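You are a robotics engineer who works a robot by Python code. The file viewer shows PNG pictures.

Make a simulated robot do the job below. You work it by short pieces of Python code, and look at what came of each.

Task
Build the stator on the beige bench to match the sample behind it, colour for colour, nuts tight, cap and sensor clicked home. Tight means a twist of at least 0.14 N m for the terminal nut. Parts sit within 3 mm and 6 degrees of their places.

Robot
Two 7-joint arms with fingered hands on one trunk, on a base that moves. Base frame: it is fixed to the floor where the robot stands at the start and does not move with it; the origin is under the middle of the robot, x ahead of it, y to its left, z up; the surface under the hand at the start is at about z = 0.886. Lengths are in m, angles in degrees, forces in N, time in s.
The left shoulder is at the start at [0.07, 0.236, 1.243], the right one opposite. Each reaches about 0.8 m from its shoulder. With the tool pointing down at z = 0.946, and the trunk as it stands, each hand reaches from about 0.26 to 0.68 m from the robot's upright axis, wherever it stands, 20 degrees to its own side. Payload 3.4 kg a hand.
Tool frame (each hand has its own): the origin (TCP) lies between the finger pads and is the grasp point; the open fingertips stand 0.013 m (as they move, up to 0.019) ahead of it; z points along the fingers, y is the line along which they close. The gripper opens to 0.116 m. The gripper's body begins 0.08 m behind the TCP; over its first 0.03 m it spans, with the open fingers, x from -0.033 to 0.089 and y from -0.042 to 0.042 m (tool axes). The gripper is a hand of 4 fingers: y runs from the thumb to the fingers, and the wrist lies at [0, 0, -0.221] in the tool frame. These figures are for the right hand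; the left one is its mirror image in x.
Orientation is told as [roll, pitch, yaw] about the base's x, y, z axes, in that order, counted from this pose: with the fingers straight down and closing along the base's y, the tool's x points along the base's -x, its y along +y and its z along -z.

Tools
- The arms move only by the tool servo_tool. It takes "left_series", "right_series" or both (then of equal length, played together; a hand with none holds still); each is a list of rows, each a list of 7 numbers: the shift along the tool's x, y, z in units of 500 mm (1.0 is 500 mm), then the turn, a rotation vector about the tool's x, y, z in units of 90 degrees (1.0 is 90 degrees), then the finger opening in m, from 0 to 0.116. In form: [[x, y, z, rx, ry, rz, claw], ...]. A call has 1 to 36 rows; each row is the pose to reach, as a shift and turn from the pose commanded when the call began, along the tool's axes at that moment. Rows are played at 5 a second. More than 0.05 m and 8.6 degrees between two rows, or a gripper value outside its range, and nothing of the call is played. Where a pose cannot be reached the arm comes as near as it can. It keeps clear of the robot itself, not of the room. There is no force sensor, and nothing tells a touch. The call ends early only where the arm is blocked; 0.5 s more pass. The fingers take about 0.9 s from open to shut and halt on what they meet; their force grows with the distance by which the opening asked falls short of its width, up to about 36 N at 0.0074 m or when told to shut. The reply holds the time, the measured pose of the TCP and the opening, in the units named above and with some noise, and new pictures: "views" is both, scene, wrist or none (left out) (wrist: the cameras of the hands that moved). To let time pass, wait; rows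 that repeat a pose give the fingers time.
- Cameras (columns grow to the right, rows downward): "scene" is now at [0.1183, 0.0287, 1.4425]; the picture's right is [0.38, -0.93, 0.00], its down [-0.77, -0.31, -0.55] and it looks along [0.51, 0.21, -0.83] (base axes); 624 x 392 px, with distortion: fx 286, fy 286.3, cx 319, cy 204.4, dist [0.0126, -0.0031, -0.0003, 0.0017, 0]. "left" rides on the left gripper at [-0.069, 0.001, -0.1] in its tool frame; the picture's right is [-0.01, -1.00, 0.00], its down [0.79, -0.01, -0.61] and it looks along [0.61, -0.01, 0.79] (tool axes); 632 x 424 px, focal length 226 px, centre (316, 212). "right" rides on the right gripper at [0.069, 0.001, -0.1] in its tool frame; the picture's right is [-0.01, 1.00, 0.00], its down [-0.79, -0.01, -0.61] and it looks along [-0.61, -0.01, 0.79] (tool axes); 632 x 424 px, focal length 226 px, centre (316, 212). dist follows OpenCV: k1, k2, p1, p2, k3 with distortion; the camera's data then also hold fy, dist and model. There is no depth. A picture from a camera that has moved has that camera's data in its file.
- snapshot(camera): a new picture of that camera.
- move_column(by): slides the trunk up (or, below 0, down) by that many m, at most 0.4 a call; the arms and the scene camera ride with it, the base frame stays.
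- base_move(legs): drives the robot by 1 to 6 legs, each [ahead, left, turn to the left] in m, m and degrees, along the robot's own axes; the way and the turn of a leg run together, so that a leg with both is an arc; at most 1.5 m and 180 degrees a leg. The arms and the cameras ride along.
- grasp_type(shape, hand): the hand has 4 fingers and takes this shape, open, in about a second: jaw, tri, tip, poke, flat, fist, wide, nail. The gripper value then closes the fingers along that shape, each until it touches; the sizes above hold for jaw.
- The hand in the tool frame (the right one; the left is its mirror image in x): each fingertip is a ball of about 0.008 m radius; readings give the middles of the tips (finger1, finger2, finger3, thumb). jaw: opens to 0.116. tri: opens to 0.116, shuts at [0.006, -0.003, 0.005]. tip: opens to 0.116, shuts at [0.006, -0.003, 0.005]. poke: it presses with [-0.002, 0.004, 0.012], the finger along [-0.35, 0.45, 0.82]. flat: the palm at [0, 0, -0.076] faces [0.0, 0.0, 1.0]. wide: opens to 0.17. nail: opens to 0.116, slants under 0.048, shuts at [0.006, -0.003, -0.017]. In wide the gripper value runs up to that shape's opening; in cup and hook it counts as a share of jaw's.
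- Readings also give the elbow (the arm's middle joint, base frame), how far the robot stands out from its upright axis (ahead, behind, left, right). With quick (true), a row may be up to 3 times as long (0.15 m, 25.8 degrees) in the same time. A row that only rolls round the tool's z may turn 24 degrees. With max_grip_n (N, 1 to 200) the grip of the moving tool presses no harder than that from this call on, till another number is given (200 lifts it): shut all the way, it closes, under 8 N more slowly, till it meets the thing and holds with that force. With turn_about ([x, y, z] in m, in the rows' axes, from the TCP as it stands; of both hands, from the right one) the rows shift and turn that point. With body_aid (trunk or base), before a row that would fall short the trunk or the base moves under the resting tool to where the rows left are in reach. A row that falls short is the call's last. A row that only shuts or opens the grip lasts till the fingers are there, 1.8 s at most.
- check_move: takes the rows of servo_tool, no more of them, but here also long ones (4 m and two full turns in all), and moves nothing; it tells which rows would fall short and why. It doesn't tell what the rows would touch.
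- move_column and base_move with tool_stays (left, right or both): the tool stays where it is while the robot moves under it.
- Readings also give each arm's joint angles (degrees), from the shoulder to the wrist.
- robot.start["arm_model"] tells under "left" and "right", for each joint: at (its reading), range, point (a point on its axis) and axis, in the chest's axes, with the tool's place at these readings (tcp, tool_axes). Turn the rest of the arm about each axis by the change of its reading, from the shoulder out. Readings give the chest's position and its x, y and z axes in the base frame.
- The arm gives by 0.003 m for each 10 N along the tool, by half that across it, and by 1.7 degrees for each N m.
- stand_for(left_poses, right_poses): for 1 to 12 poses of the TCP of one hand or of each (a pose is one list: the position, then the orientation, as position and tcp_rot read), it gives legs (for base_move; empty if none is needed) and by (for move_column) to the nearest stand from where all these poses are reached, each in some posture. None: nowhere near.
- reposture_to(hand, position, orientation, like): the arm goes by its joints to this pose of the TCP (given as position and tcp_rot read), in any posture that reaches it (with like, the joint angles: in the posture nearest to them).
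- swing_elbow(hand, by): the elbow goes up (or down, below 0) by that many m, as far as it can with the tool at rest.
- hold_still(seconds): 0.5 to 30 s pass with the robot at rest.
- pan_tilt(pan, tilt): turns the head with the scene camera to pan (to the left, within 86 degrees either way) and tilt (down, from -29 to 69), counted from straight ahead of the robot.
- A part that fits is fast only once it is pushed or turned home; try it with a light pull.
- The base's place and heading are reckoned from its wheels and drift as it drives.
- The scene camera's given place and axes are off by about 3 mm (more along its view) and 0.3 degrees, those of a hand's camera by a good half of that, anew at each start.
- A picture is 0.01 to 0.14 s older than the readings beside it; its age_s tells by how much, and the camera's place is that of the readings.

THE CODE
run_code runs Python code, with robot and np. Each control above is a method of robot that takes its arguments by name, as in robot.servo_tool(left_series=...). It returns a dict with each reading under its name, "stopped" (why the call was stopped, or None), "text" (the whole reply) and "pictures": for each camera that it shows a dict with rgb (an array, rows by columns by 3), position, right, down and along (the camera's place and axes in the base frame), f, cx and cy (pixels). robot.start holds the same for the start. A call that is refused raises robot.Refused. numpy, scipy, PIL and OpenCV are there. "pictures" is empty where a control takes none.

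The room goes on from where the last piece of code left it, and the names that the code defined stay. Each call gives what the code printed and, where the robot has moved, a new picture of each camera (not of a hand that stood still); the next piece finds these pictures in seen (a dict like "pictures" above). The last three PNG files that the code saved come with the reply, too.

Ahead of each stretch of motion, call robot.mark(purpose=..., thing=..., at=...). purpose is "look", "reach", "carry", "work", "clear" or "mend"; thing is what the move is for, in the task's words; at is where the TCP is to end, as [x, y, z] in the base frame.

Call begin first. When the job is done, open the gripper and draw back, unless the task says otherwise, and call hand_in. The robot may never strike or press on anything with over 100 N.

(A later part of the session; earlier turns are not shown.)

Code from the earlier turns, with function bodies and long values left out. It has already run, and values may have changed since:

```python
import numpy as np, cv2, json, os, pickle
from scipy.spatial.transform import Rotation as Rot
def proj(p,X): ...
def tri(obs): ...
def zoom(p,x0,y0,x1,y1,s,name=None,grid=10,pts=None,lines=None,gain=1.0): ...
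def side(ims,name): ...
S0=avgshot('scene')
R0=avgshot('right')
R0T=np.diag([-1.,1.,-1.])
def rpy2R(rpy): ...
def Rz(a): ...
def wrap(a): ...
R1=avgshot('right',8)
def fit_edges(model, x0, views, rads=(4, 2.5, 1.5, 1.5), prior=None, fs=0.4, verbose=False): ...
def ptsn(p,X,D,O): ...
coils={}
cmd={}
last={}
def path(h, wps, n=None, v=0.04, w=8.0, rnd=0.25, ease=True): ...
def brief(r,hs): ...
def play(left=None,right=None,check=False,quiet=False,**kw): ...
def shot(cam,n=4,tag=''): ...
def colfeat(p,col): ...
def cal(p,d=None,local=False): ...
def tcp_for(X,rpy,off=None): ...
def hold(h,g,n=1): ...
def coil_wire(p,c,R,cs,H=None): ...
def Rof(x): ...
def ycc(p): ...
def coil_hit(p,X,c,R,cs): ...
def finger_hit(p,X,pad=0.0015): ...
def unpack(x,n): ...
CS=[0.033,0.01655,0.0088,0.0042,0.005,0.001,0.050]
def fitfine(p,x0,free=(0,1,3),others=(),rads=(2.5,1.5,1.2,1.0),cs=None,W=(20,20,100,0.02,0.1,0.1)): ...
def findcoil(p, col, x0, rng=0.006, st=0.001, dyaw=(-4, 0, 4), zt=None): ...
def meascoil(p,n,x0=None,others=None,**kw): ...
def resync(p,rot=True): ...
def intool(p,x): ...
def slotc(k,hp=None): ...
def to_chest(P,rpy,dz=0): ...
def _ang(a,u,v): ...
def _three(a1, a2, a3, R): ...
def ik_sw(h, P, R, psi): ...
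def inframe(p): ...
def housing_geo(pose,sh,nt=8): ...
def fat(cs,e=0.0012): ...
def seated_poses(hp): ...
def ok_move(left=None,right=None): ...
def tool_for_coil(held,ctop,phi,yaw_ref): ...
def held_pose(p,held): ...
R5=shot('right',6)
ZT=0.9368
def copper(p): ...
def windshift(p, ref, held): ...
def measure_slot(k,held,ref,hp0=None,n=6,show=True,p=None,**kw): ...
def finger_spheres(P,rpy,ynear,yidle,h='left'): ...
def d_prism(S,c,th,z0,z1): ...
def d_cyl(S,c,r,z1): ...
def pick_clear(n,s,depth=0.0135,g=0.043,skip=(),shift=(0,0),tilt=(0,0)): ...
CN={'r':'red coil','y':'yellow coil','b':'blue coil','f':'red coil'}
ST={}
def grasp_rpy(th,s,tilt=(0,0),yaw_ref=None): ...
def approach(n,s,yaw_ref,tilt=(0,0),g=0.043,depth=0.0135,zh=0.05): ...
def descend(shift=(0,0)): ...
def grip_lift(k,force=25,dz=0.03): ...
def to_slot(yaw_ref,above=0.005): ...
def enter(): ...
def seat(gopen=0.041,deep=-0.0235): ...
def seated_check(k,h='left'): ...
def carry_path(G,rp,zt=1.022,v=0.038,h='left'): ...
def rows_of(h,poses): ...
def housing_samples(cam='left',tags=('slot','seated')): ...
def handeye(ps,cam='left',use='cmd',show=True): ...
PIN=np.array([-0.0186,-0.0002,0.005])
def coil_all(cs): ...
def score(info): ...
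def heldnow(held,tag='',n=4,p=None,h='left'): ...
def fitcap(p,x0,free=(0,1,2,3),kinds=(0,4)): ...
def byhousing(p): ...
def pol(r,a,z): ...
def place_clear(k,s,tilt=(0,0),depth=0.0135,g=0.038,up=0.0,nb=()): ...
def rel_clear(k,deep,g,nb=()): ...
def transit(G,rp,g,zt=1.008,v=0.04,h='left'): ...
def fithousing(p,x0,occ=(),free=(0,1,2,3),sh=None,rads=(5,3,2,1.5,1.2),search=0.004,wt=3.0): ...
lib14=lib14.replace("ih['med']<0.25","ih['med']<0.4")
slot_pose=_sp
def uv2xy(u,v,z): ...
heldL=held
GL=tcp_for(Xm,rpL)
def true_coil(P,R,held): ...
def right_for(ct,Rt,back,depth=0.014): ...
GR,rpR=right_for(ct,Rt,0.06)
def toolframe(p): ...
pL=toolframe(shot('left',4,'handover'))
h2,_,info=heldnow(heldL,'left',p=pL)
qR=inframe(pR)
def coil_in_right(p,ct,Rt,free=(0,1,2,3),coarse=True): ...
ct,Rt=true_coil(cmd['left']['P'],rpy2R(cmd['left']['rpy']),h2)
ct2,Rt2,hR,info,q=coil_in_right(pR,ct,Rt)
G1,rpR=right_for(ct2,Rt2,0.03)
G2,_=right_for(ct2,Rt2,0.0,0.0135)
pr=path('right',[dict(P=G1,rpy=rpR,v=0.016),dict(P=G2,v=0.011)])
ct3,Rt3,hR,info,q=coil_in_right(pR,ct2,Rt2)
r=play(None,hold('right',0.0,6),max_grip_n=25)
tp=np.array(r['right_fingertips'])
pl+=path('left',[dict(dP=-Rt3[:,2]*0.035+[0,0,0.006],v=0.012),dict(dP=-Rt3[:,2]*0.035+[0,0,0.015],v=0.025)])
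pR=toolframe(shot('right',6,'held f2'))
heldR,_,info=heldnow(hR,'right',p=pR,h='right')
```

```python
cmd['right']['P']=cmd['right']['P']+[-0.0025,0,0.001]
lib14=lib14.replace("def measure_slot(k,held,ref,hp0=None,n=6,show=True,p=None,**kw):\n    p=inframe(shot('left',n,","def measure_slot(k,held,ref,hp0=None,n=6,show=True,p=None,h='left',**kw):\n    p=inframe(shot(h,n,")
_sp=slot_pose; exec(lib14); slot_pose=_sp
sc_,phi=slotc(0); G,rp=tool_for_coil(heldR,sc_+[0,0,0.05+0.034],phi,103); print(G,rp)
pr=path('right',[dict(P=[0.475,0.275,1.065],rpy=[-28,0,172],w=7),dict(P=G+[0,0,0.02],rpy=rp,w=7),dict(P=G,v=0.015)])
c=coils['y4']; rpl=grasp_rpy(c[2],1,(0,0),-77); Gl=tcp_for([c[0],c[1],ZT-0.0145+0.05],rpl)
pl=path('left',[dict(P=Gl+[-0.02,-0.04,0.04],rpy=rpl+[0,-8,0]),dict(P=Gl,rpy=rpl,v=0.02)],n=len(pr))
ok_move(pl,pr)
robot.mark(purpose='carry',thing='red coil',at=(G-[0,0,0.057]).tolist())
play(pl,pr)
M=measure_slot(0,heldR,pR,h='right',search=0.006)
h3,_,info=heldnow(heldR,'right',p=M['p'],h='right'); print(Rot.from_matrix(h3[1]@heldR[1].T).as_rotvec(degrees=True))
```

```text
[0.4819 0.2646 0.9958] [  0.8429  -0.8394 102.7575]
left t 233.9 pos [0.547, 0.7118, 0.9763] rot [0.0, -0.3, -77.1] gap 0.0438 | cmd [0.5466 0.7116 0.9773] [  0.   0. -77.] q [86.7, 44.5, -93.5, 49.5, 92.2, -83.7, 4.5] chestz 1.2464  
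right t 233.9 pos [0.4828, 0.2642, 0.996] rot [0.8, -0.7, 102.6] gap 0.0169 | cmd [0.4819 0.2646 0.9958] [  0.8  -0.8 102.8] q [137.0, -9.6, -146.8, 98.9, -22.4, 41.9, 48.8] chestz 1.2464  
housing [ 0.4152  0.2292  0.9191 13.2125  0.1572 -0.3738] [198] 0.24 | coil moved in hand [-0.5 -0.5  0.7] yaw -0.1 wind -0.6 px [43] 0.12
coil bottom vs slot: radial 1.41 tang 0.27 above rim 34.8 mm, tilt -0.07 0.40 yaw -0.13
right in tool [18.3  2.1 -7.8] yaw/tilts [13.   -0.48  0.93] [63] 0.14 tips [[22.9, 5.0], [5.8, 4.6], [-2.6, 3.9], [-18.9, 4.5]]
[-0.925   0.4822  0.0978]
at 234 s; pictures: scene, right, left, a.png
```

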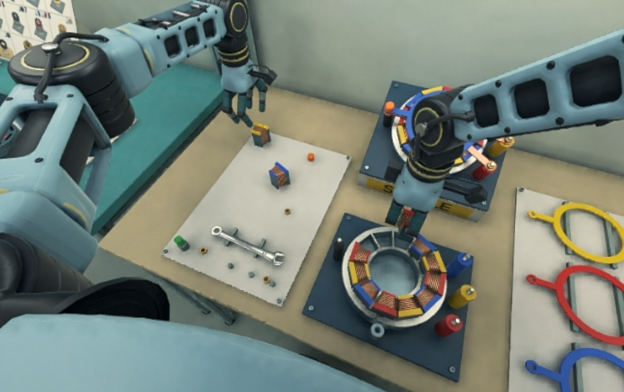

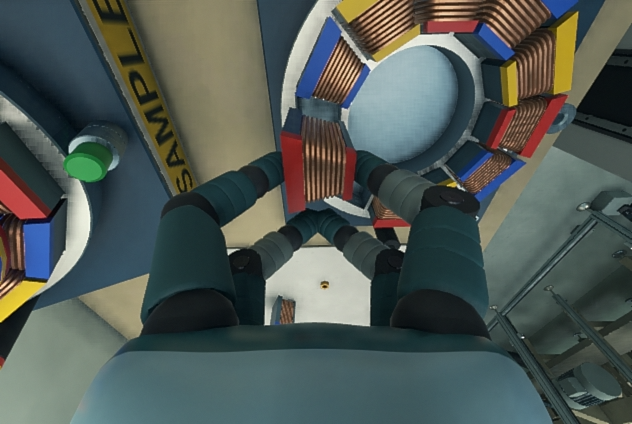

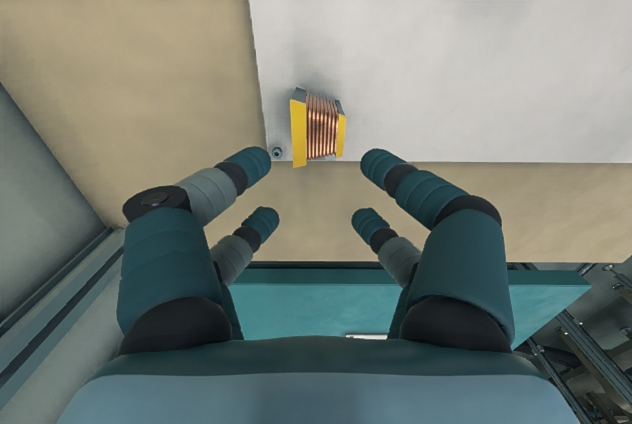

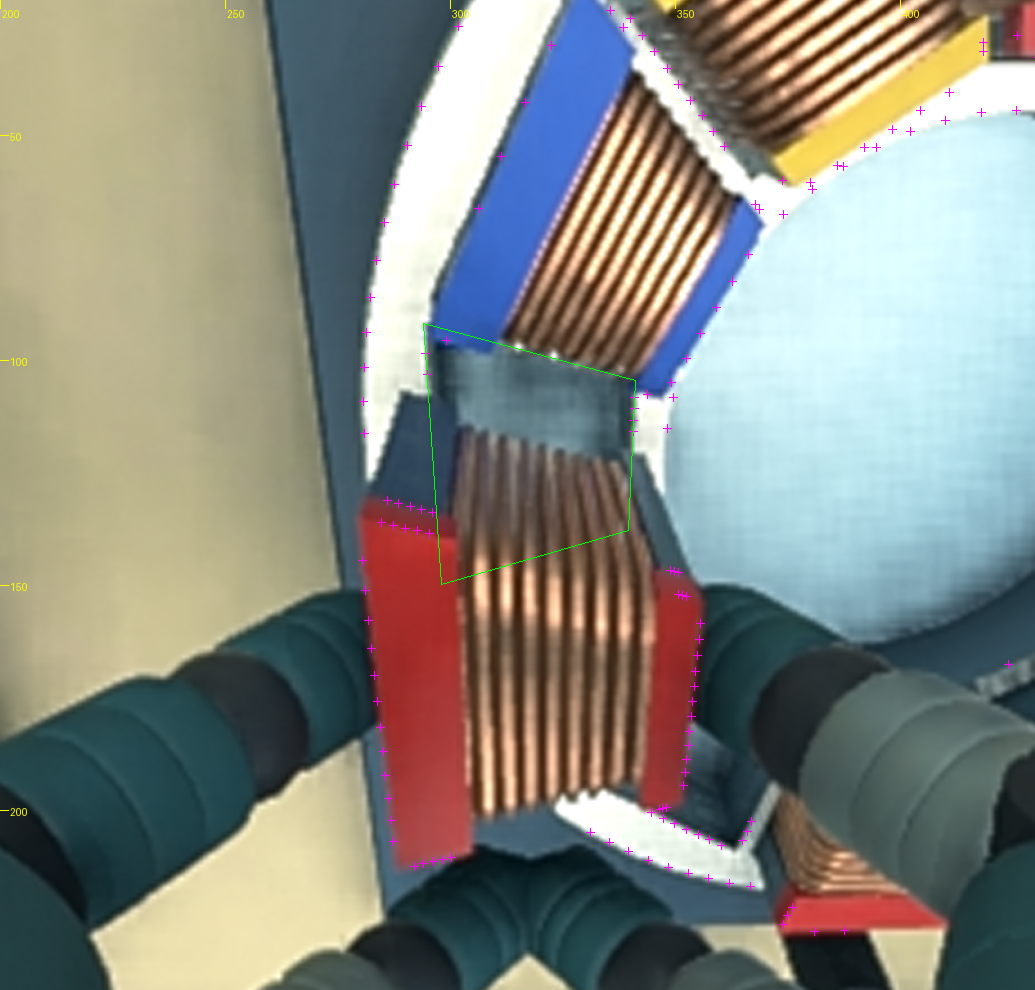

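```python
lib21 = r'''
def pl_(h,pl,**kw): return play(pl,**kw) if h=='left' else play(None,pl,**kw)
def ok_(h,pl): return ok_move(pl) if h=='left' else ok_move(None,pl)
def enter(h='left'):
    M=ST['M']; held=ST['held']; G1,rp=slot_pose(M,held,0.002,h); G2,_=slot_pose(M,held,-0.0045,h)
    pl=path(h,[dict(P=G1,rpy=rp,n=1),dict(P=G2,n=2)],ease=False); ok_(h,pl); pl_(h,pl,quiet=True)
    M2=measure_slot(ST['k'],held,ST['ref'],hp0=M['hp'],search=0.002,h=h); ST['M2']=M2
    if not (M2['ic']['n'][0]>20 and np.abs(M2['dh']).max()<0.0014 and M2['e'][2]<-0.002): raise RuntimeError('not in the slot?')
def seat(gopen=0.041,deep=-0.0235,h='left'):
    M2=ST['M2']; held=ST['held']; k=ST['k']; G3,rp=slot_pose(M2,held,deep,h); G3[:2]=(G3[:2]+cmd[h]['P'][:2])/2
    pl=path(h,[dict(P=G3,rpy=rp,v=0.008)]); ok_(h,pl); pl_(h,pl,quiet=True)
    M3=measure_slot(k,held,ST['ref'],hp0=M2['hp'],search=0.002,n=3,h=h); ST['M3']=M3
    if not (M3['ic']['n'][0]>15 and M3['e'][2]-M3['dh'][2]<deep+0.005): raise RuntimeError('not down?')
    robot.mark(purpose='clear',thing=CN[ST['n'][0]],at=(G3+[0,0,0.05]).tolist())
    pl_(h,hold(h,gopen,1),quiet=True); seated_check(k,h)
'''
open('lib21.py','w').write(lib21); exec(lib21)
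ST.update(n='r2',k=0,held=h3,ref=M['p'])
G,rp=slot_pose(M,h3,0.0045,'right'); pr=path('right',[dict(P=G+[0,0,0.022],rpy=rp,n=1),dict(P=G,v=0.012)]); ok_move(None,pr); play(None,pr)
M=measure_slot(0,h3,ST['ref'],hp0=M['hp'],h='right'); ST['M']=M; assert M['good']
enter('right'); seat(h='right',gopen=0.042); brief(last,['right'])
```

```text
right t 235.3 pos [0.4826, 0.264, 0.965] rot [-0.3, -1.2, 103.0] gap 0.0169 | cmd [0.4806 0.2635 0.9667] [ -0.5  -1.4 103. ] q [131.6, -7.8, -145.7, 99.7, -32.3, 38.3, 55.5] chestz 1.2458  
housing [ 0.4146  0.2295  0.9197 13.0563 -0.1108 -0.4452] [159] 0.24 | coil moved in hand [ 0.  -0.   0.1] yaw 0.2 wind -3.5 px [44] 0.12
coil bottom vs slot: radial 0.82 tang -0.20 above rim 3.8 mm, tilt 0.28 0.01 yaw 0.16
housing [ 0.4152  0.2297  0.9189 12.9832 -0.3249 -0.5062] [158] 0.22 | coil moved in hand [-0.3 -0.1  0.2] yaw -0.1 wind 3.3 px [43] 0.16
coil bottom vs slot: radial -0.30 tang -0.17 above rim -3.6 mm, tilt 0.22 0.01 yaw 0.07
housing [ 0.4156  0.2304  0.9185 12.9331  0.0477 -0.1345] [155] 0.26 | coil moved in hand [ 2.4 -1.3 -2.7] yaw -0.0 wind 2.6 px [29] 0.16
coil bottom vs slot: radial -0.58 tang -0.93 above rim -22.8 mm, tilt -0.45 -0.28 yaw 0.05
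seated top vs slot [-0.  -0.2 26.1] yaw -0.2 [46] 0.15 housing [195] 0.23
right t 238.9 pos [0.4813, 0.2628, 0.9382] rot [-0.4, -0.7, 103.1] gap 0.0423 | cmd [0.4804 0.2637 0.9383] [ -0.5  -0.9 102.8] q [123.2, -3.6, -142.0, 98.3, -48.1, 40.2, 65.9] chestz 1.2462
at 239 s; pictures: scene, right, a.png, b.png
```

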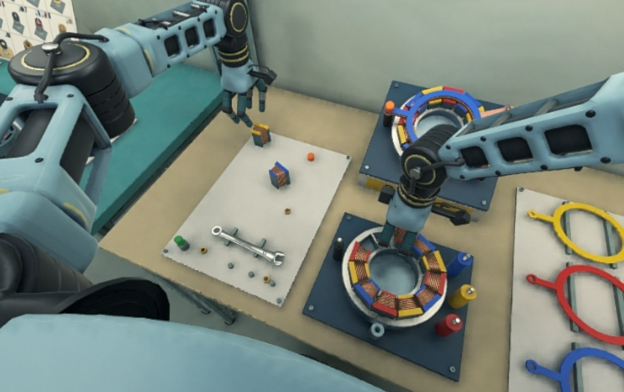

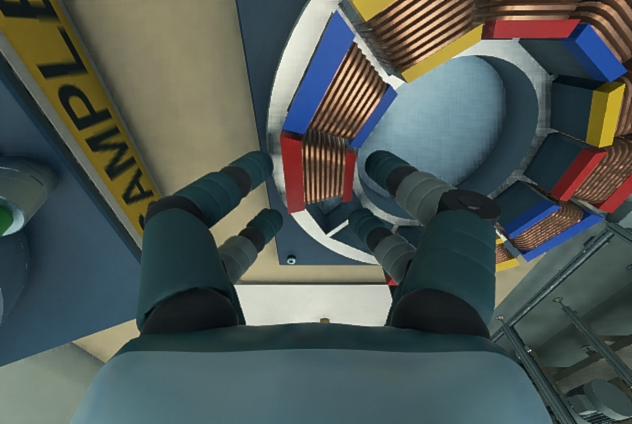

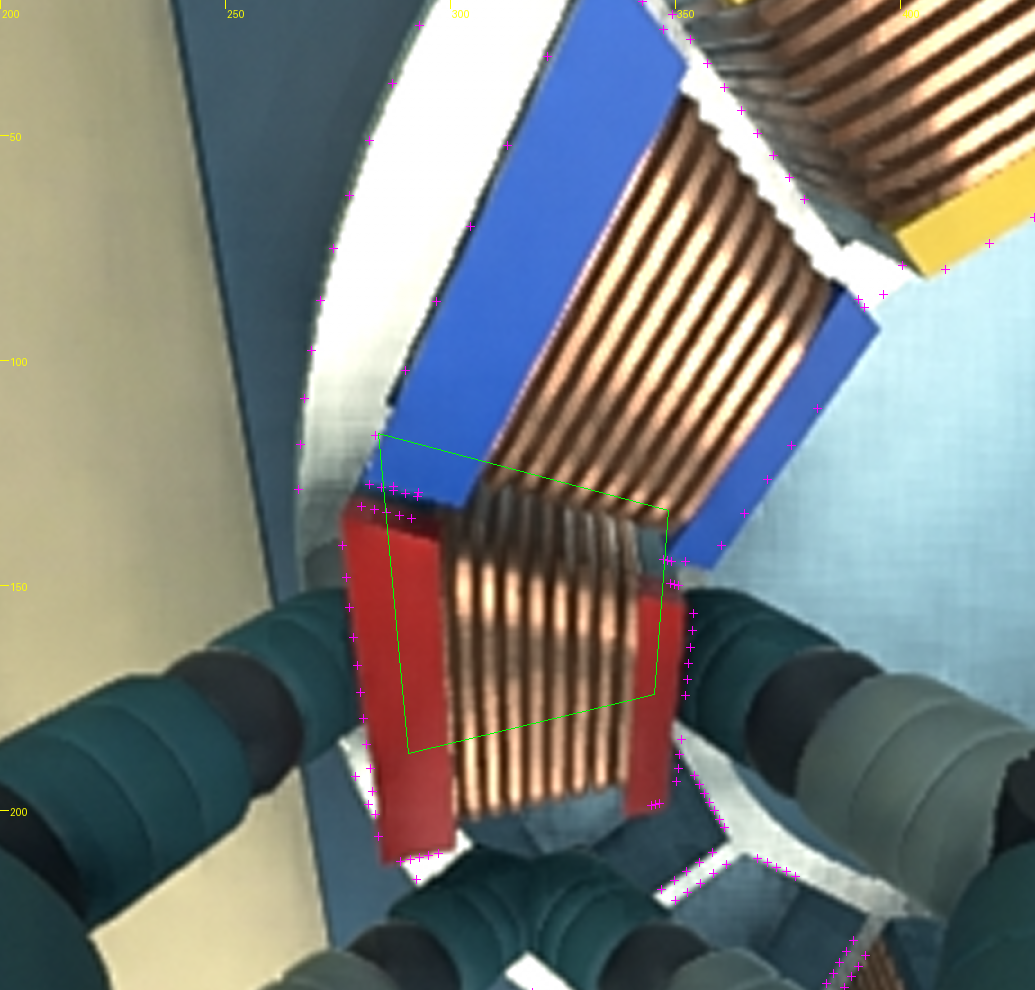

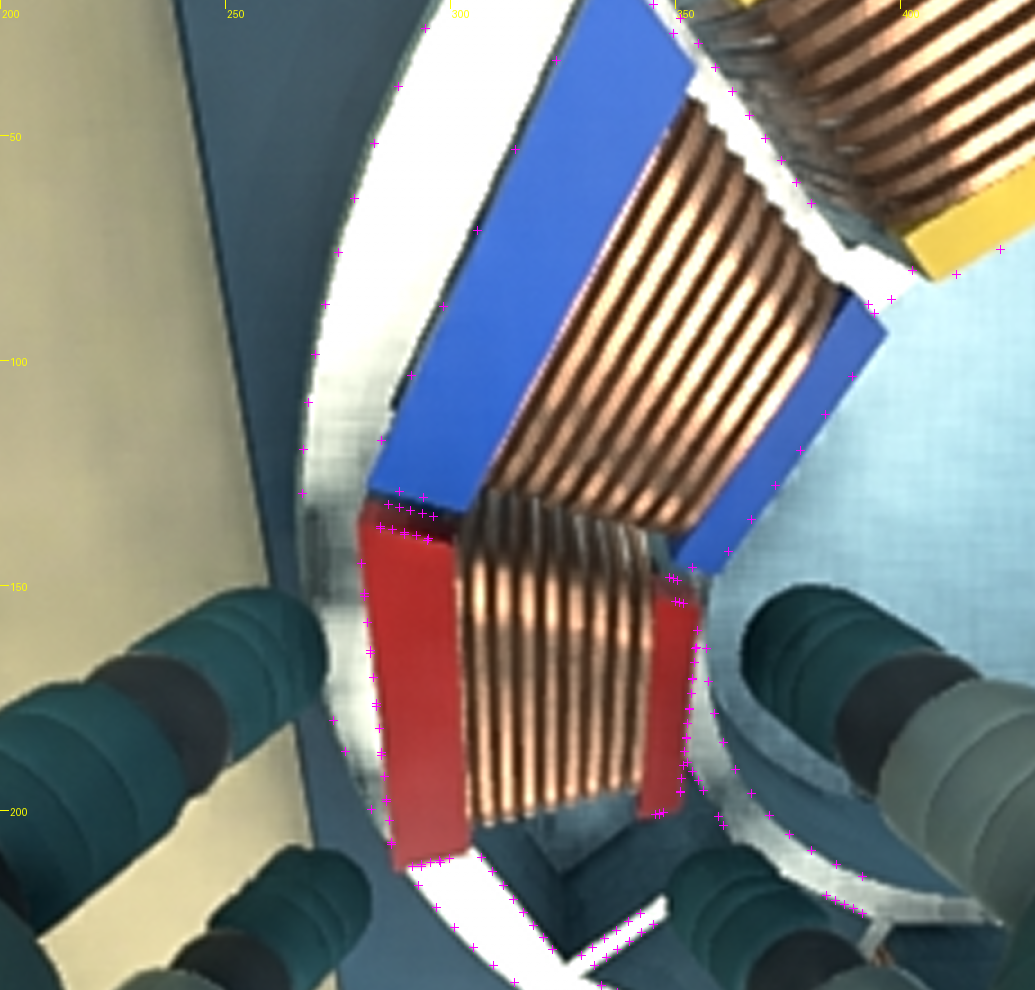

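```python
R5c=cal(R5); R1c=cal(R1); R0c=cal(R0)
zoom(R5c,70,0,500,165,3.2,'a.png',grid=20)
zoom(R0c,170,5,345,245,4.5,'b.png')
zoom(S0,385,115,525,300,6,'c.png')
```

```text
at 239 s; pictures: a.png, b.png, c.png
```

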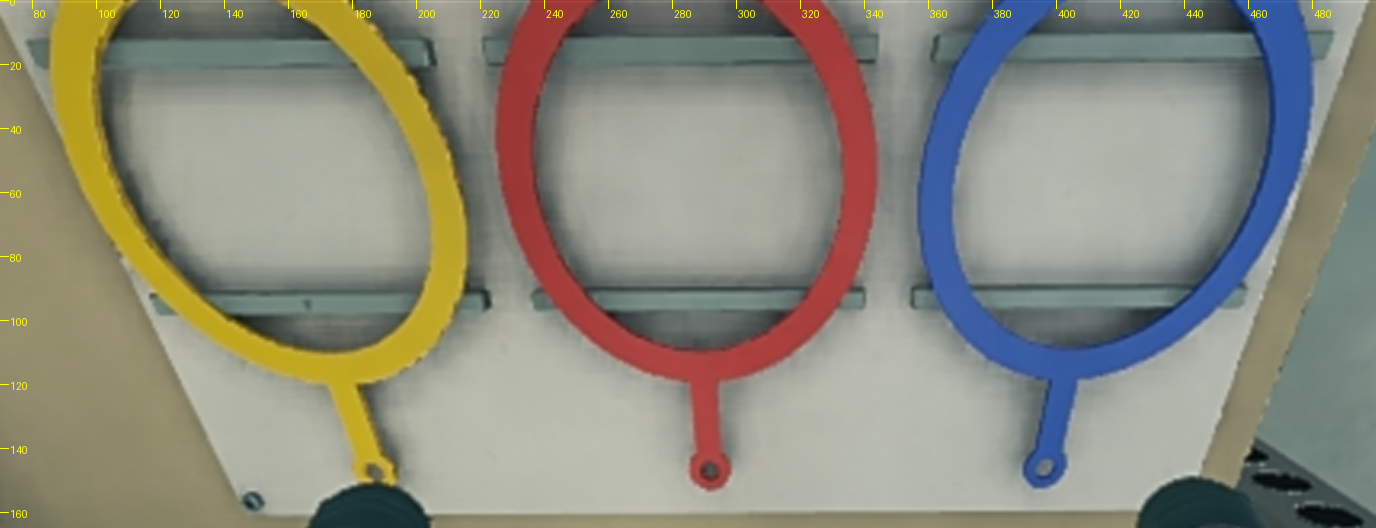

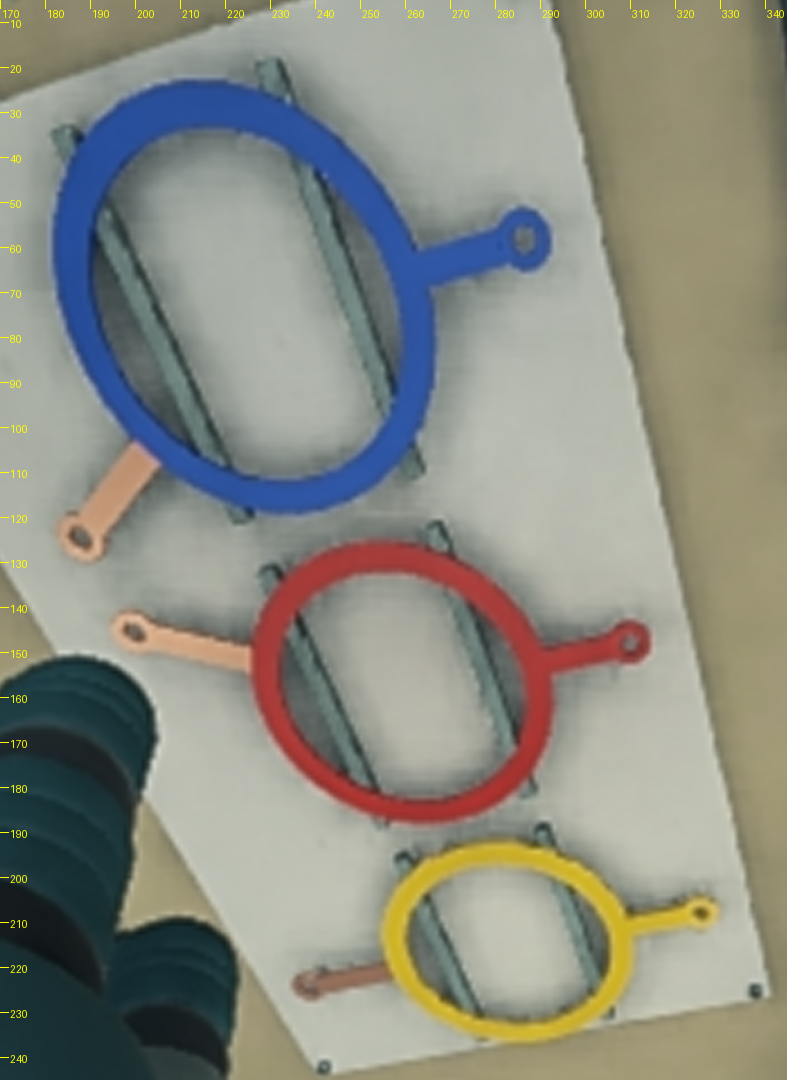

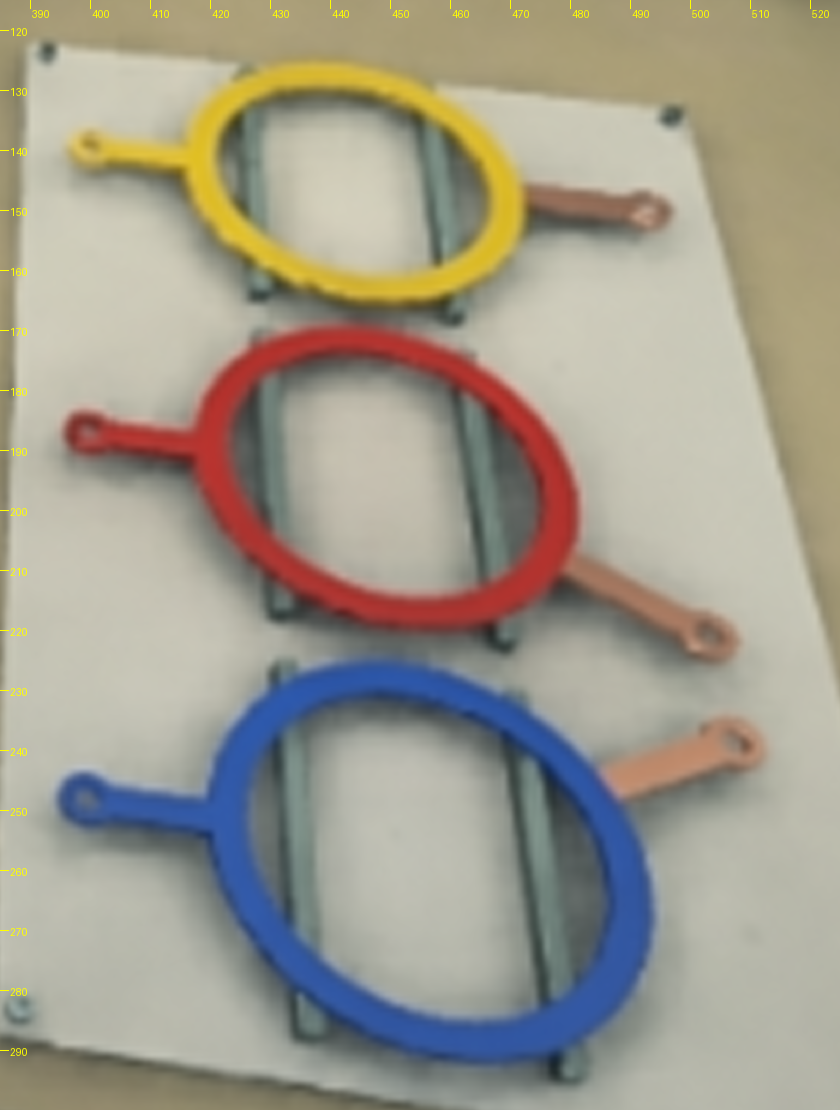

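```python
def a32(x,y): return (70+x/3.2,y/3.2)
def b45(x,y): return (170+x/4.5,5+y/4.5)
def c6(x,y): return (385+x/6,115+y/6)
for n,o in {'red eye':[(R5c,a32(710,469)),(R0c,b45(630,640)),(S0,c6(87,433))],'blue eye':[(R5c,a32(1045,466)),(R0c,b45(524,239)),(S0,c6(85,798))],'yel eye':[(R5c,a32(374,471)),(R0c,b45(701,912)),(S0,c6(90,149))],
  'red cu':[(R0c,b45(133,631)),(S0,c6(711,637))],'blue cu':[(R0c,b45(82,536)),(S0,c6(733,742))],'yel cu':[(R0c,b45(311,985)),(S0,c6(648,212))]}.items(): print(n,*tri(o))
lib22 = r'''
RS=dict(Ro=0.073,Ri=0.059,t=0.0035,re=0.114,eo=0.0085,ei=0.0045,aw=0.0045,rc=0.123,co=0.0095,ci=0.0045,cw=0.006)
RK=list(RS); DEL={'r':152.0,'y':180.0,'b':208.0}
def ring_geo(col,rs):
    # ring frame: origin in the middle of the top face, +x towards the coloured eye ; returns points, tangents, outward normals, kind
    X=[];D=[];O=[];K=[]; dl=np.radians(DEL[col]); ec=np.array([np.cos(dl),np.sin(dl),0]); tc=np.array([-np.sin(dl),np.cos(dl),0])
    def arc(c,r,angs,sg,k):
        for a in angs:
            e=np.array([np.cos(a),np.sin(a),0]); X.append(c+r*e); D.append([-e[1],e[0],0]); O.append(sg*e); K.append(k)
    A=np.radians(np.arange(0,360,4.)); z=np.zeros(3)
    arc(z,rs['Ro'],[a for a in A if abs(wrap(np.degrees(a)))>7 and abs(wrap(np.degrees(a-dl)))>8],1,0); arc(z,rs['Ri'],A,-1,1)
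    B=np.radians(np.linspace(-125,125,18)); C=np.radians(np.arange(0,360,22.5))
    arc(np.array([rs['re'],0,0]),rs['eo'],B,1,2); arc(np.array([rs['re'],0,0]),rs['ei'],C,-1,3)
    arc(rs['rc']*ec,rs['co'],B+dl,1,5); arc(rs['rc']*ec,rs['ci'],C,-1,6)
    for s in (1,-1):
        for r in np.linspace(0.078,0.103,9): X.append([r,s*rs['aw'],0]); D.append([1,0,0]); O.append([0,s,0]); K.append(4)
        for r in np.linspace(0.078,0.111,11): X.append(r*ec+s*rs['cw']*tc); D.append(ec); O.append(s*tc); K.append(7)
    return np.array(X,float),np.array(D,float),np.array(O,float),np.array(K)
def ringR(x): return Rof(x)@Rz(x[3])
def ring_pts(p,col,x,rs,v=None,sel=None):
    X,D,O,K=ring_geo(col,rs); R=ringR(x); X=X@R.T+x[:3]; D=D@R.T; O=O@R.T
    f=((np.asarray(p['position'])-X)*O).sum(1)>0 if sel is None else sel
    X=X-np.outer(f*rs['t'],R[:,2])
    if v is None: return X,D,O,K,f
    return ptsn(p,X[v],D[v],O[v])
def ring_vis(p,col,x,rs,kinds=None):
    X,D,O,K,f=ring_pts(p,col,x,rs); uv=proj(p,X); H,W=p['rgb'].shape[:2]
    v=~finger_hit(p,X,0.002)&(uv[:,0]>3)&(uv[:,0]<W-4)&(uv[:,1]>3)&(uv[:,1]<H-4)&(((X-p['position'])@p['along'])>0.02)
    if kinds is not None: v&=np.isin(K,kinds)
    return v,f
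def fitring(p,col,x0,free=(0,1,3),rads=(5,3,2,1.5,1.2),rs=None,kinds=None,W=(10,10,50,0.02,0.2,0.2),colour_first=True):
    rs=RS if rs is None else rs; x0=np.array(x0,float); free=list(free); W=np.array(W)
    def full(y): x=x0.copy(); x[free]=y; return x
    y=x0[free]
    for it,rr in enumerate((rads[:-2],rads[-2:])):
        if not len(rr): continue
        first=it==0 and colour_first
        v,f=ring_vis(p,col,full(y),rs,(0,1,2,4) if first else kinds)
        y,info=fit_edges(lambda y,k:ring_pts(p,col,full(y),rs,v,f),y,[(colfeat(p,col),0.1) if first else (ycc(p),0.03)],rads=rr,prior=lambda y:(y-x0[free])*W[free])
    info['pts']=ring_pts(p,col,full(y),rs,v,f)[0]; info['K']=ring_geo(col,rs)[3][v]
    return full(y),info
def ring_holes(col,x,rs=None):
    rs=RS if rs is None else rs; R=ringR(x); dl=np.radians(DEL[col])
    return x[:3]+R@[rs['re'],0,0],x[:3]+R@[rs['rc']*np.cos(dl),rs['rc']*np.sin(dl),0]
'''
open('lib22.py','w').write(lib22); exec(lib22)
```

```text
red eye [0.5708 0.0048 0.8966] [[0.8, -0.3], [0.4, 0.8], [-0.0, 0.2]]
blue eye [ 0.4148 -0.0312  0.8969] [[0.5, 0.0], [0.4, 0.9], [0.1, 0.3]]
yel eye [0.7277 0.0406 0.8971] [[0.8, -0.5], [0.2, 0.4], [0.0, -0.1]]
red cu [ 0.5613 -0.2249  0.9005] [[0.0, -0.0], [0.0, -0.0]]
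blue cu [ 0.5186 -0.2332  0.9014] [[-0.1, 0.0], [-0.1, 0.0]]
yel cu [ 0.7786 -0.1909  0.897 ] [[-0.2, 0.1], [-0.2, 0.0]]
at 239 s; pictures: none, as the robot has not moved
```

```python
rings={}
for col,eye in (('r',(0.5708,0.0048)),('b',(0.4148,-0.0312)),('y',(0.7277,0.0406))):
    x0=np.r_[np.array(eye)-0.114*np.array([np.cos(np.radians(103)),np.sin(np.radians(103))]),0.8985,103,0,0]
    for p in (R0c,R5c):
        x,info=fitring(p,col,x0); print(col,x[:4],info['n'],round(info['med'],2)); rings[(col,id(p))]=x
items=[(p,col) for p in (R0c,R5c) for col in 'rby']
def unp(y,k):
    rs=dict(zip(RK,y[:11])); x=np.r_[y[11+3*k:13+3*k],0.8985,y[13+3*k],0,0]; return x,rs
y0=np.r_[[RS[k] for k in RK],np.ravel([rings[(c,id(p))][[0,1,3]] for p,c in items])]; y=y0.copy()
for it in range(2):
    vf=[ring_vis(p,c,*unp(y,k)) for k,(p,c) in enumerate(items)]
    y,info=fit_edges(lambda y,k:ring_pts(items[k][0],items[k][1],*unp(y,k),*vf[k]),y,[(ycc(p),0.04) for p,c in items],rads=(2,1.5,1.2),prior=lambda y:(y[:11]-y0[:11])*300)
print({k:round(v*1000,2) for k,v in zip(RK,y[:11])},info['med']); print(y[11:].reshape(-1,3))
zoom(R5c,70,0,500,165,3.2,'a.png',grid=20,pts=np.vstack([ring_pts(R5c,c,*unp(y,3+k),*vf[3+k])[0] for k,c in enumerate('rby')]))
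zoom(R0c,170,5,345,245,4.5,'b.png',pts=np.vstack([ring_pts(R0c,c,*unp(y,k),*vf[k])[0] for k,c in enumerate('rby')]))
```

```text
r [  0.5951  -0.1062   0.8985 103.1547] [280] 0.44
r [  0.5971  -0.1043   0.8985 102.72  ] [179] 0.53
b [  0.4391  -0.1413   0.8985 102.4428] [261] 0.39
b [  0.4411  -0.1406   0.8985 103.1947] [178] 0.43
y [  0.7523  -0.0708   0.8985 102.3846] [271] 0.27
y [  0.7537  -0.0681   0.8985 102.2222] [152] 0.42
{'Ro': np.float64(71.9), 'Ri': np.float64(58.77), 't': np.float64(2.15), 're': np.float64(112.13), 'eo': np.float64(9.87), 'ei': np.float64(4.21), 'aw': np.float64(5.97), 'rc': np.float64(125.09), 'co': np.float64(8.79), 'ci': np.float64(5.05), 'cw': np.float64(5.97)} 0.16393243644843322
[[  0.5948  -0.1056 103.2663]
 [  0.4386  -0.1411 102.7402]
 [  0.7518  -0.0703 102.5281]
 [  0.5972  -0.1039 102.9011]
 [  0.4412  -0.14   102.9558]
 [  0.7537  -0.0675 102.71  ]]
at 239 s; pictures: a.png, b.png
```

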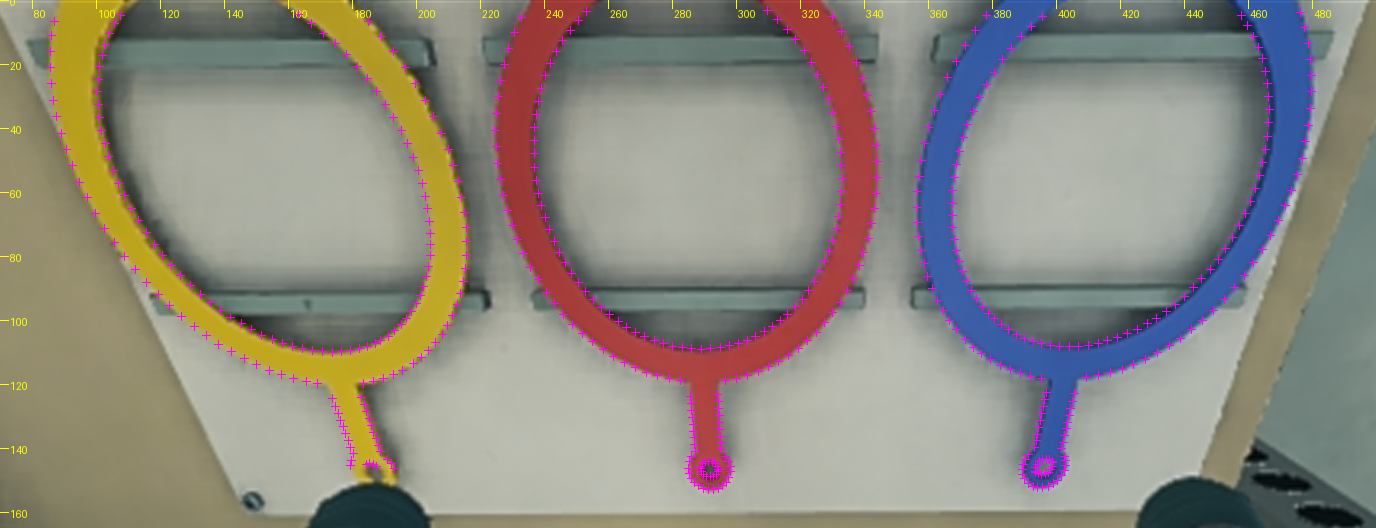

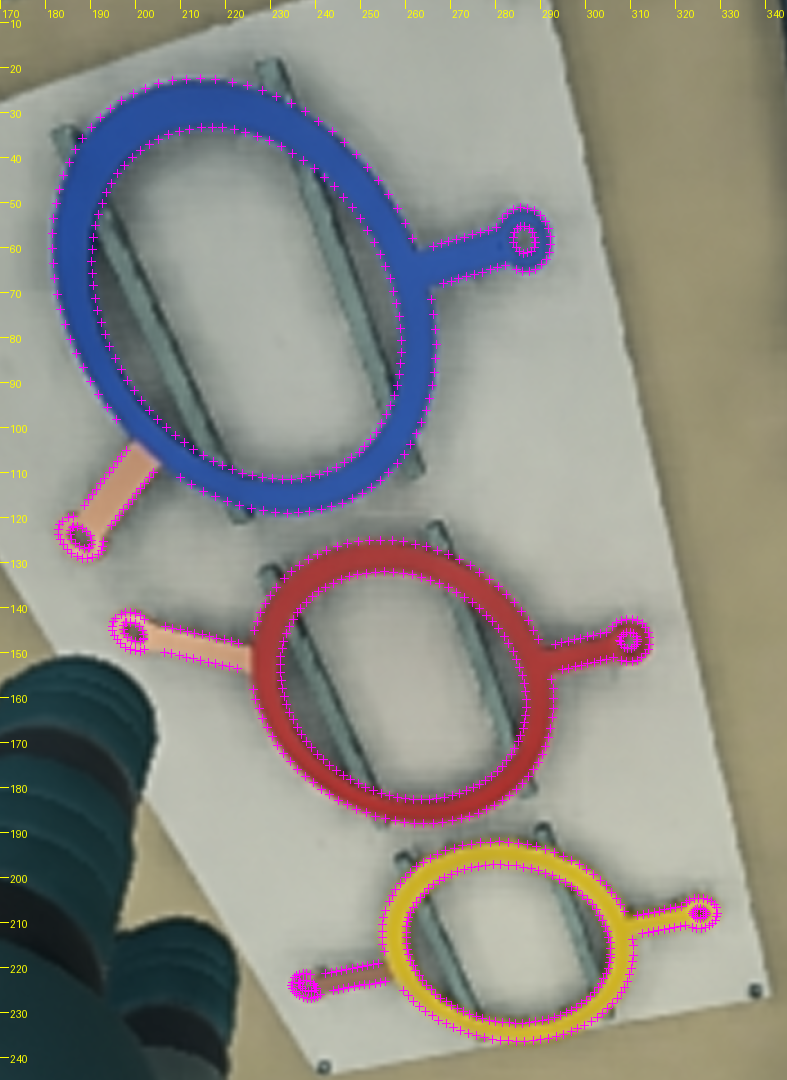

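```python
RS.update(Ro=0.072,Ri=0.059,t=0.003,re=0.112,eo=0.0098,ei=0.0045,aw=0.006,rc=0.1235,co=0.0095,ci=0.0048,cw=0.006)
rings={'r':np.array([0.596,-0.1047,0.8985,103,0,0]),'b':np.array([0.44,-0.1405,0.8985,102.9,0,0]),'y':np.array([0.7528,-0.069,0.8985,102.7,0,0])}
A=inframe(shot('left',4,'hover y4')); x,info=meascoil(A,'y4'); x,info=fitfine(A,x,free=range(4)); print(x,info['n'],info['med']); assert info['med']<0.2
ST.update(n='y4',s=1,tilt=(0,0),g=0.043,depth=0.0145,A=A,x=x,yaw_ref=-77); coils['y4']=x[[0,1,3]]
rp=grasp_rpy(x[3],1,(0,0),-77); G=tcp_for(np.r_[x[:2],x[2]-0.0145],rp)
GR=np.r_[rings['r'][:2]-0.0625*np.array([np.cos(np.radians(13)),np.sin(np.radians(13))]),0.965]
pr=transit(GR,[0,0,103],0.021,h='right')
pl=path('left',[dict(P=G+[0,0,0.03],rpy=rp,v=0.02),dict(P=G,v=0.012)])
ok_move(pl,pr); robot.mark(purpose='reach',thing='yellow coil',at=G.tolist()); play(pl,pr)
p=inframe(shot('left',4,'down y4')); x,info=meascoil(p,'y4',rng=0.004); x,info=fitfine(p,x,free=range(4)); held=intool(p,x)
pin=Rz(x[3]).T@(p['tool'][0]+p['tool'][1]@PIN-x[:3]); print('pinch vs coil top',np.round(pin*1000,1),info['n'],round(info['med'],2))
ST.update(held=held,B0=p,x=x); assert abs(pin[1])<0.0032 and abs(pin[0])<0.004 and info['med']<0.22
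grip_lift(1); print(rel_clear(1,-0.0225,0.041,nb=[0])); to_slot(-47); enter(); seat(deep=-0.0225)
```

```text
[ 0.5496  0.6931  0.9369 12.4446  0.      0.    ] [72] 0.12849781648281156
left t 243.4 pos [0.5463, 0.7111, 0.927] rot [-0.2, -0.4, -77.6] gap 0.0438 | cmd [0.5458 0.7113 0.9274] [  0.    0.  -77.6] q [81.0, 42.0, -93.7, 44.8, 92.4, -78.3, 1.8] chestz 1.2469  
right t 243.4 pos [0.5359, -0.1191, 0.9659] rot [-0.1, 0.0, 103.1] gap 0.0205 | cmd [ 0.5351 -0.1188  0.965 ] [  0.   0. 103.] q [114.1, 87.8, -125.3, 115.6, -94.3, 79.3, 28.2] chestz 1.2469  
pinch vs coil top [ -0.3  -0.7 -15.4] [80] 0.16
left t 246.9 pos [0.5449, 0.7108, 0.9567] rot [-0.1, 0.0, -77.7] gap 0.0186 | cmd [0.5458 0.7113 0.9574] [  0.    0.  -77.6] q [83.9, 43.9, -92.8, 48.3, 91.4, -81.8, 3.5] chestz 1.2468  
lifted y4 in tool [-18.6   0.1 -10.9] yaw/tilts [12.19  0.4   0.26] [76] 0.13 tips [[21.6, 4.2], [4.2, 4.3], [-5.8, 3.1], [-21.2, 4.3]]
[[43.3, 8.2, 3.3], [46.6, 10.8, 3.2]]
left t 251.5 pos [0.4547, 0.2905, 0.9644] rot [0.1, -0.4, -46.9] gap 0.0185 | cmd [0.454  0.2905 0.9643] [  0.3  -0.4 -46.7] q [85.7, 23.8, -96.4, 105.4, 83.6, -82.8, 112.1] chestz 1.2477  
housing [ 0.4158  0.2284  0.9213 13.2629  0.1437 -0.1069] [145] 0.26 | coil moved in hand [-0.4  0.2 -0.1] yaw -0.1 wind -2.6 px [48] 0.11
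coil bottom vs slot: radial 1.24 tang 0.50 above rim 3.9 mm, tilt -0.03 0.18 yaw -0.18
housing [ 0.4154  0.2284  0.9209 13.1934 -0.1227 -0.1514] [135] 0.21 | coil moved in hand [-0.3  0.2 -0. ] yaw -0.2 wind 2.4 px [48] 0.11
coil bottom vs slot: radial 0.43 tang -0.11 above rim -3.9 mm, tilt 0.22 -0.15 yaw 0.07
housing [ 0.4153  0.2288  0.9205 12.9692 -0.1861 -0.1863] [139] 0.28 | coil moved in hand [-0.2  0.1  0.2] yaw -0.2 wind -6.6 px [48] 0.12
coil bottom vs slot: radial -0.06 tang -0.22 above rim -22.0 mm, tilt 0.07 -0.02 yaw 0.22
seated top vs slot [-0.2 -0.1 26.4] yaw 0.0 [48] 0.09 housing [176] 0.26
at 256 s; pictures: scene, right, left, a.png, b.png
```

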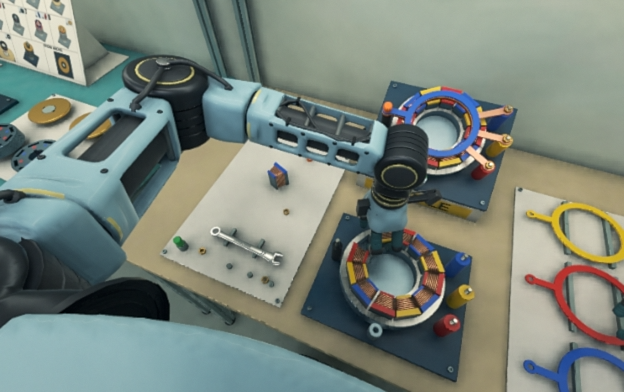

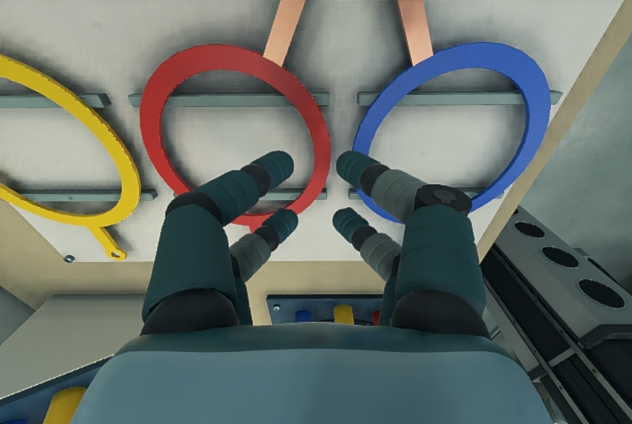

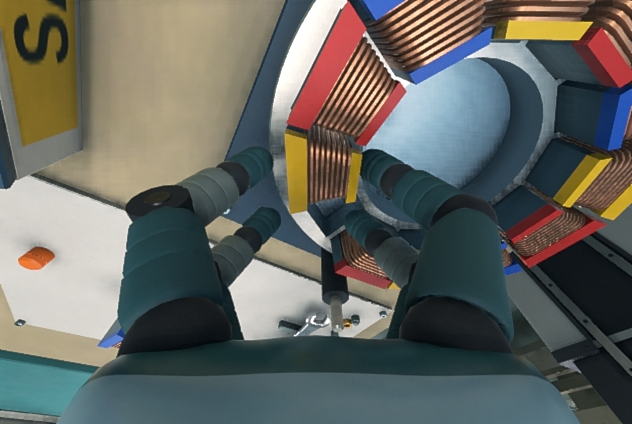

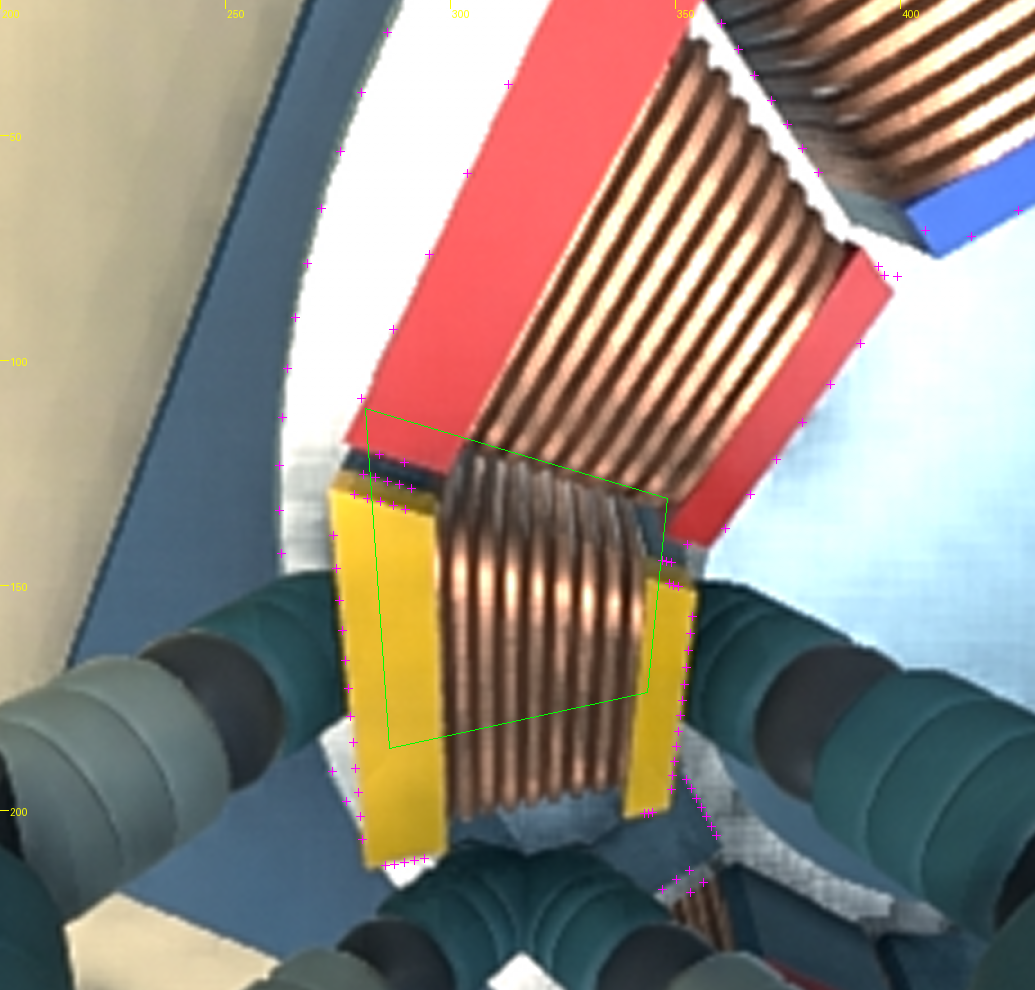

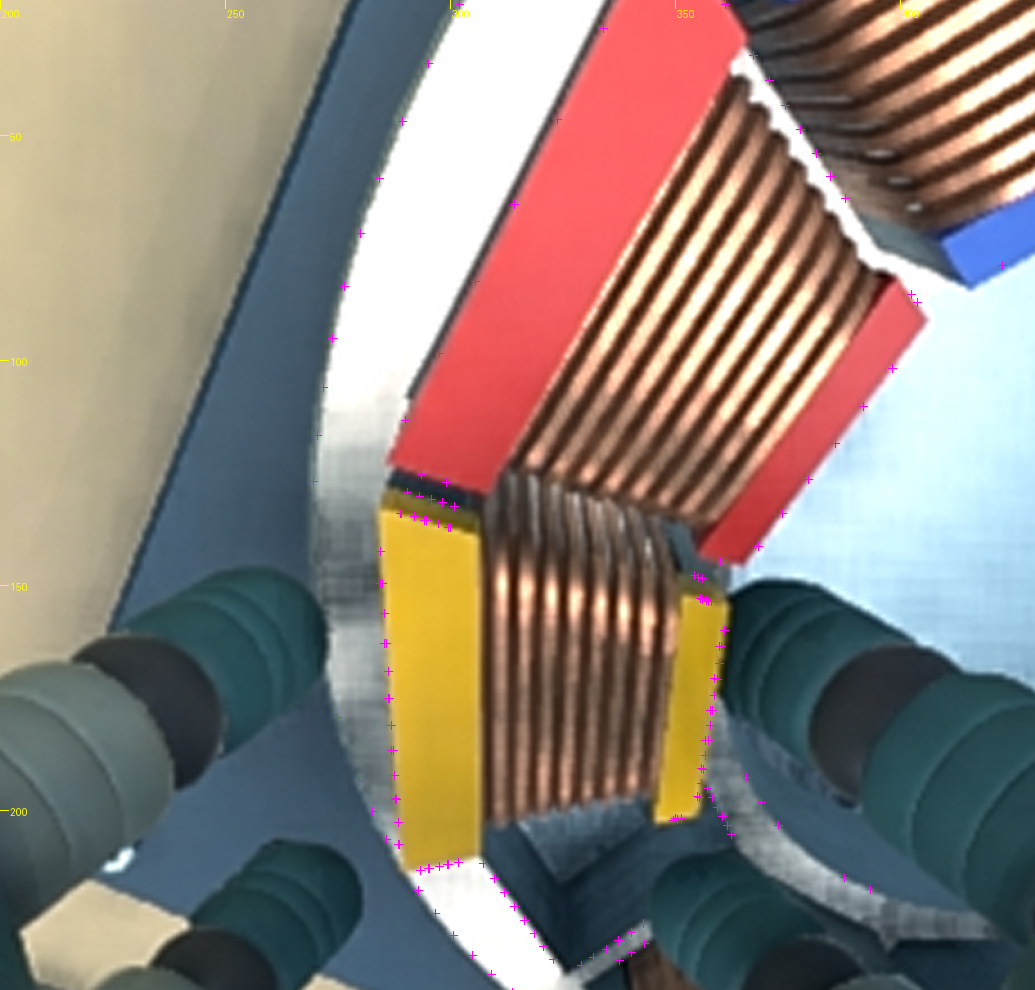

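```python
print(cmd['left'])
robot.mark(purpose='clear', thing='yellow coil', at=[float(cmd['left']['P'][0]), float(cmd['left']['P'][1]), float(cmd['left']['P'][2]+0.028)])
pl=path('left',[dict(dP=[0,0,0.028],v=0.007)])
print(len(pl))
r=play(pl)
brief(last,['left'])
import inspect
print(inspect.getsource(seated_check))
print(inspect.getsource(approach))
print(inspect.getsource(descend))
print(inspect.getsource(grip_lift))
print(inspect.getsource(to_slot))
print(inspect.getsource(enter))
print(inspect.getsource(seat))
```

```text
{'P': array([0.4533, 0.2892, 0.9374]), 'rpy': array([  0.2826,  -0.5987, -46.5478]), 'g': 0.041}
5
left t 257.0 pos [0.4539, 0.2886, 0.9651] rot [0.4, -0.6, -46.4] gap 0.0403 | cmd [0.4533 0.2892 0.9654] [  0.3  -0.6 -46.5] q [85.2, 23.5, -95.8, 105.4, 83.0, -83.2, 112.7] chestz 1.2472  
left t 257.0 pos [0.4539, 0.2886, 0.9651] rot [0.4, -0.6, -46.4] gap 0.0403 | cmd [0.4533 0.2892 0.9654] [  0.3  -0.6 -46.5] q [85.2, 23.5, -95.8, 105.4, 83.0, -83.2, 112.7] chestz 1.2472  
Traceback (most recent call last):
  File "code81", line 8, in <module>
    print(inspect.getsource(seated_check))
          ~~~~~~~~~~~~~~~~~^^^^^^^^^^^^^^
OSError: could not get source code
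at 257 s; pictures: scene, left
```

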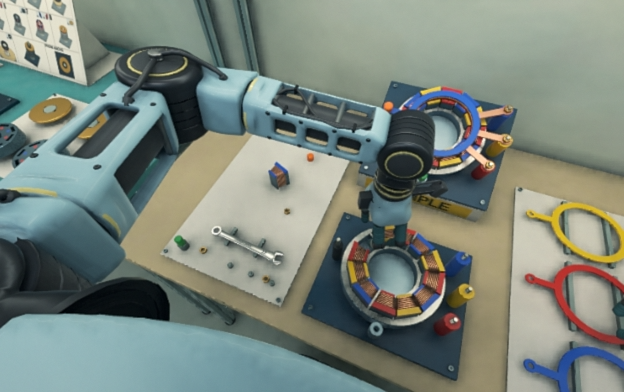

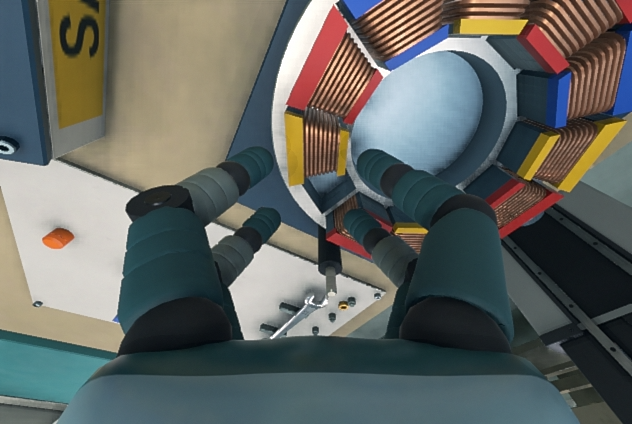

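```python
import os,glob
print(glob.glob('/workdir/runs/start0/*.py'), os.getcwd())
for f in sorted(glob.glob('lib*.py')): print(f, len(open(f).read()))
try:
    print(seated_check(1))
except Exception as e:
    import traceback; traceback.print_exc()
```

```text
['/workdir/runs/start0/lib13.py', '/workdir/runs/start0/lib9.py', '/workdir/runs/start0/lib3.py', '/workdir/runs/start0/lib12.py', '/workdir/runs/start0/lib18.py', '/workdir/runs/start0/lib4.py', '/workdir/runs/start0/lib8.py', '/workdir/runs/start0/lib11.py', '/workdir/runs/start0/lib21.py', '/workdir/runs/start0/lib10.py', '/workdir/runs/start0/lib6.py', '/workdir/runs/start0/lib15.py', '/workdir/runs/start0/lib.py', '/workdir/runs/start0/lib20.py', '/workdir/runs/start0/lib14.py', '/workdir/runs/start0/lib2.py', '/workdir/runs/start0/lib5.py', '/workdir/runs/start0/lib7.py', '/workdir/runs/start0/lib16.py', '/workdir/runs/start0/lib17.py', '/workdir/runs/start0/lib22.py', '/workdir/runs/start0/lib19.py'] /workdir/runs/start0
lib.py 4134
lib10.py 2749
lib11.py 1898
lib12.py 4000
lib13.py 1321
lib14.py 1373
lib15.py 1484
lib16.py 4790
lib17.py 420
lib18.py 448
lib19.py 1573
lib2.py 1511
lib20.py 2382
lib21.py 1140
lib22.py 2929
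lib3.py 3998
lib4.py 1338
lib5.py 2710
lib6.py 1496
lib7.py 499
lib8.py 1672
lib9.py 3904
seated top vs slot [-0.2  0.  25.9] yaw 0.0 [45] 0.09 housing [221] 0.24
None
at 257 s; pictures: b.png
```

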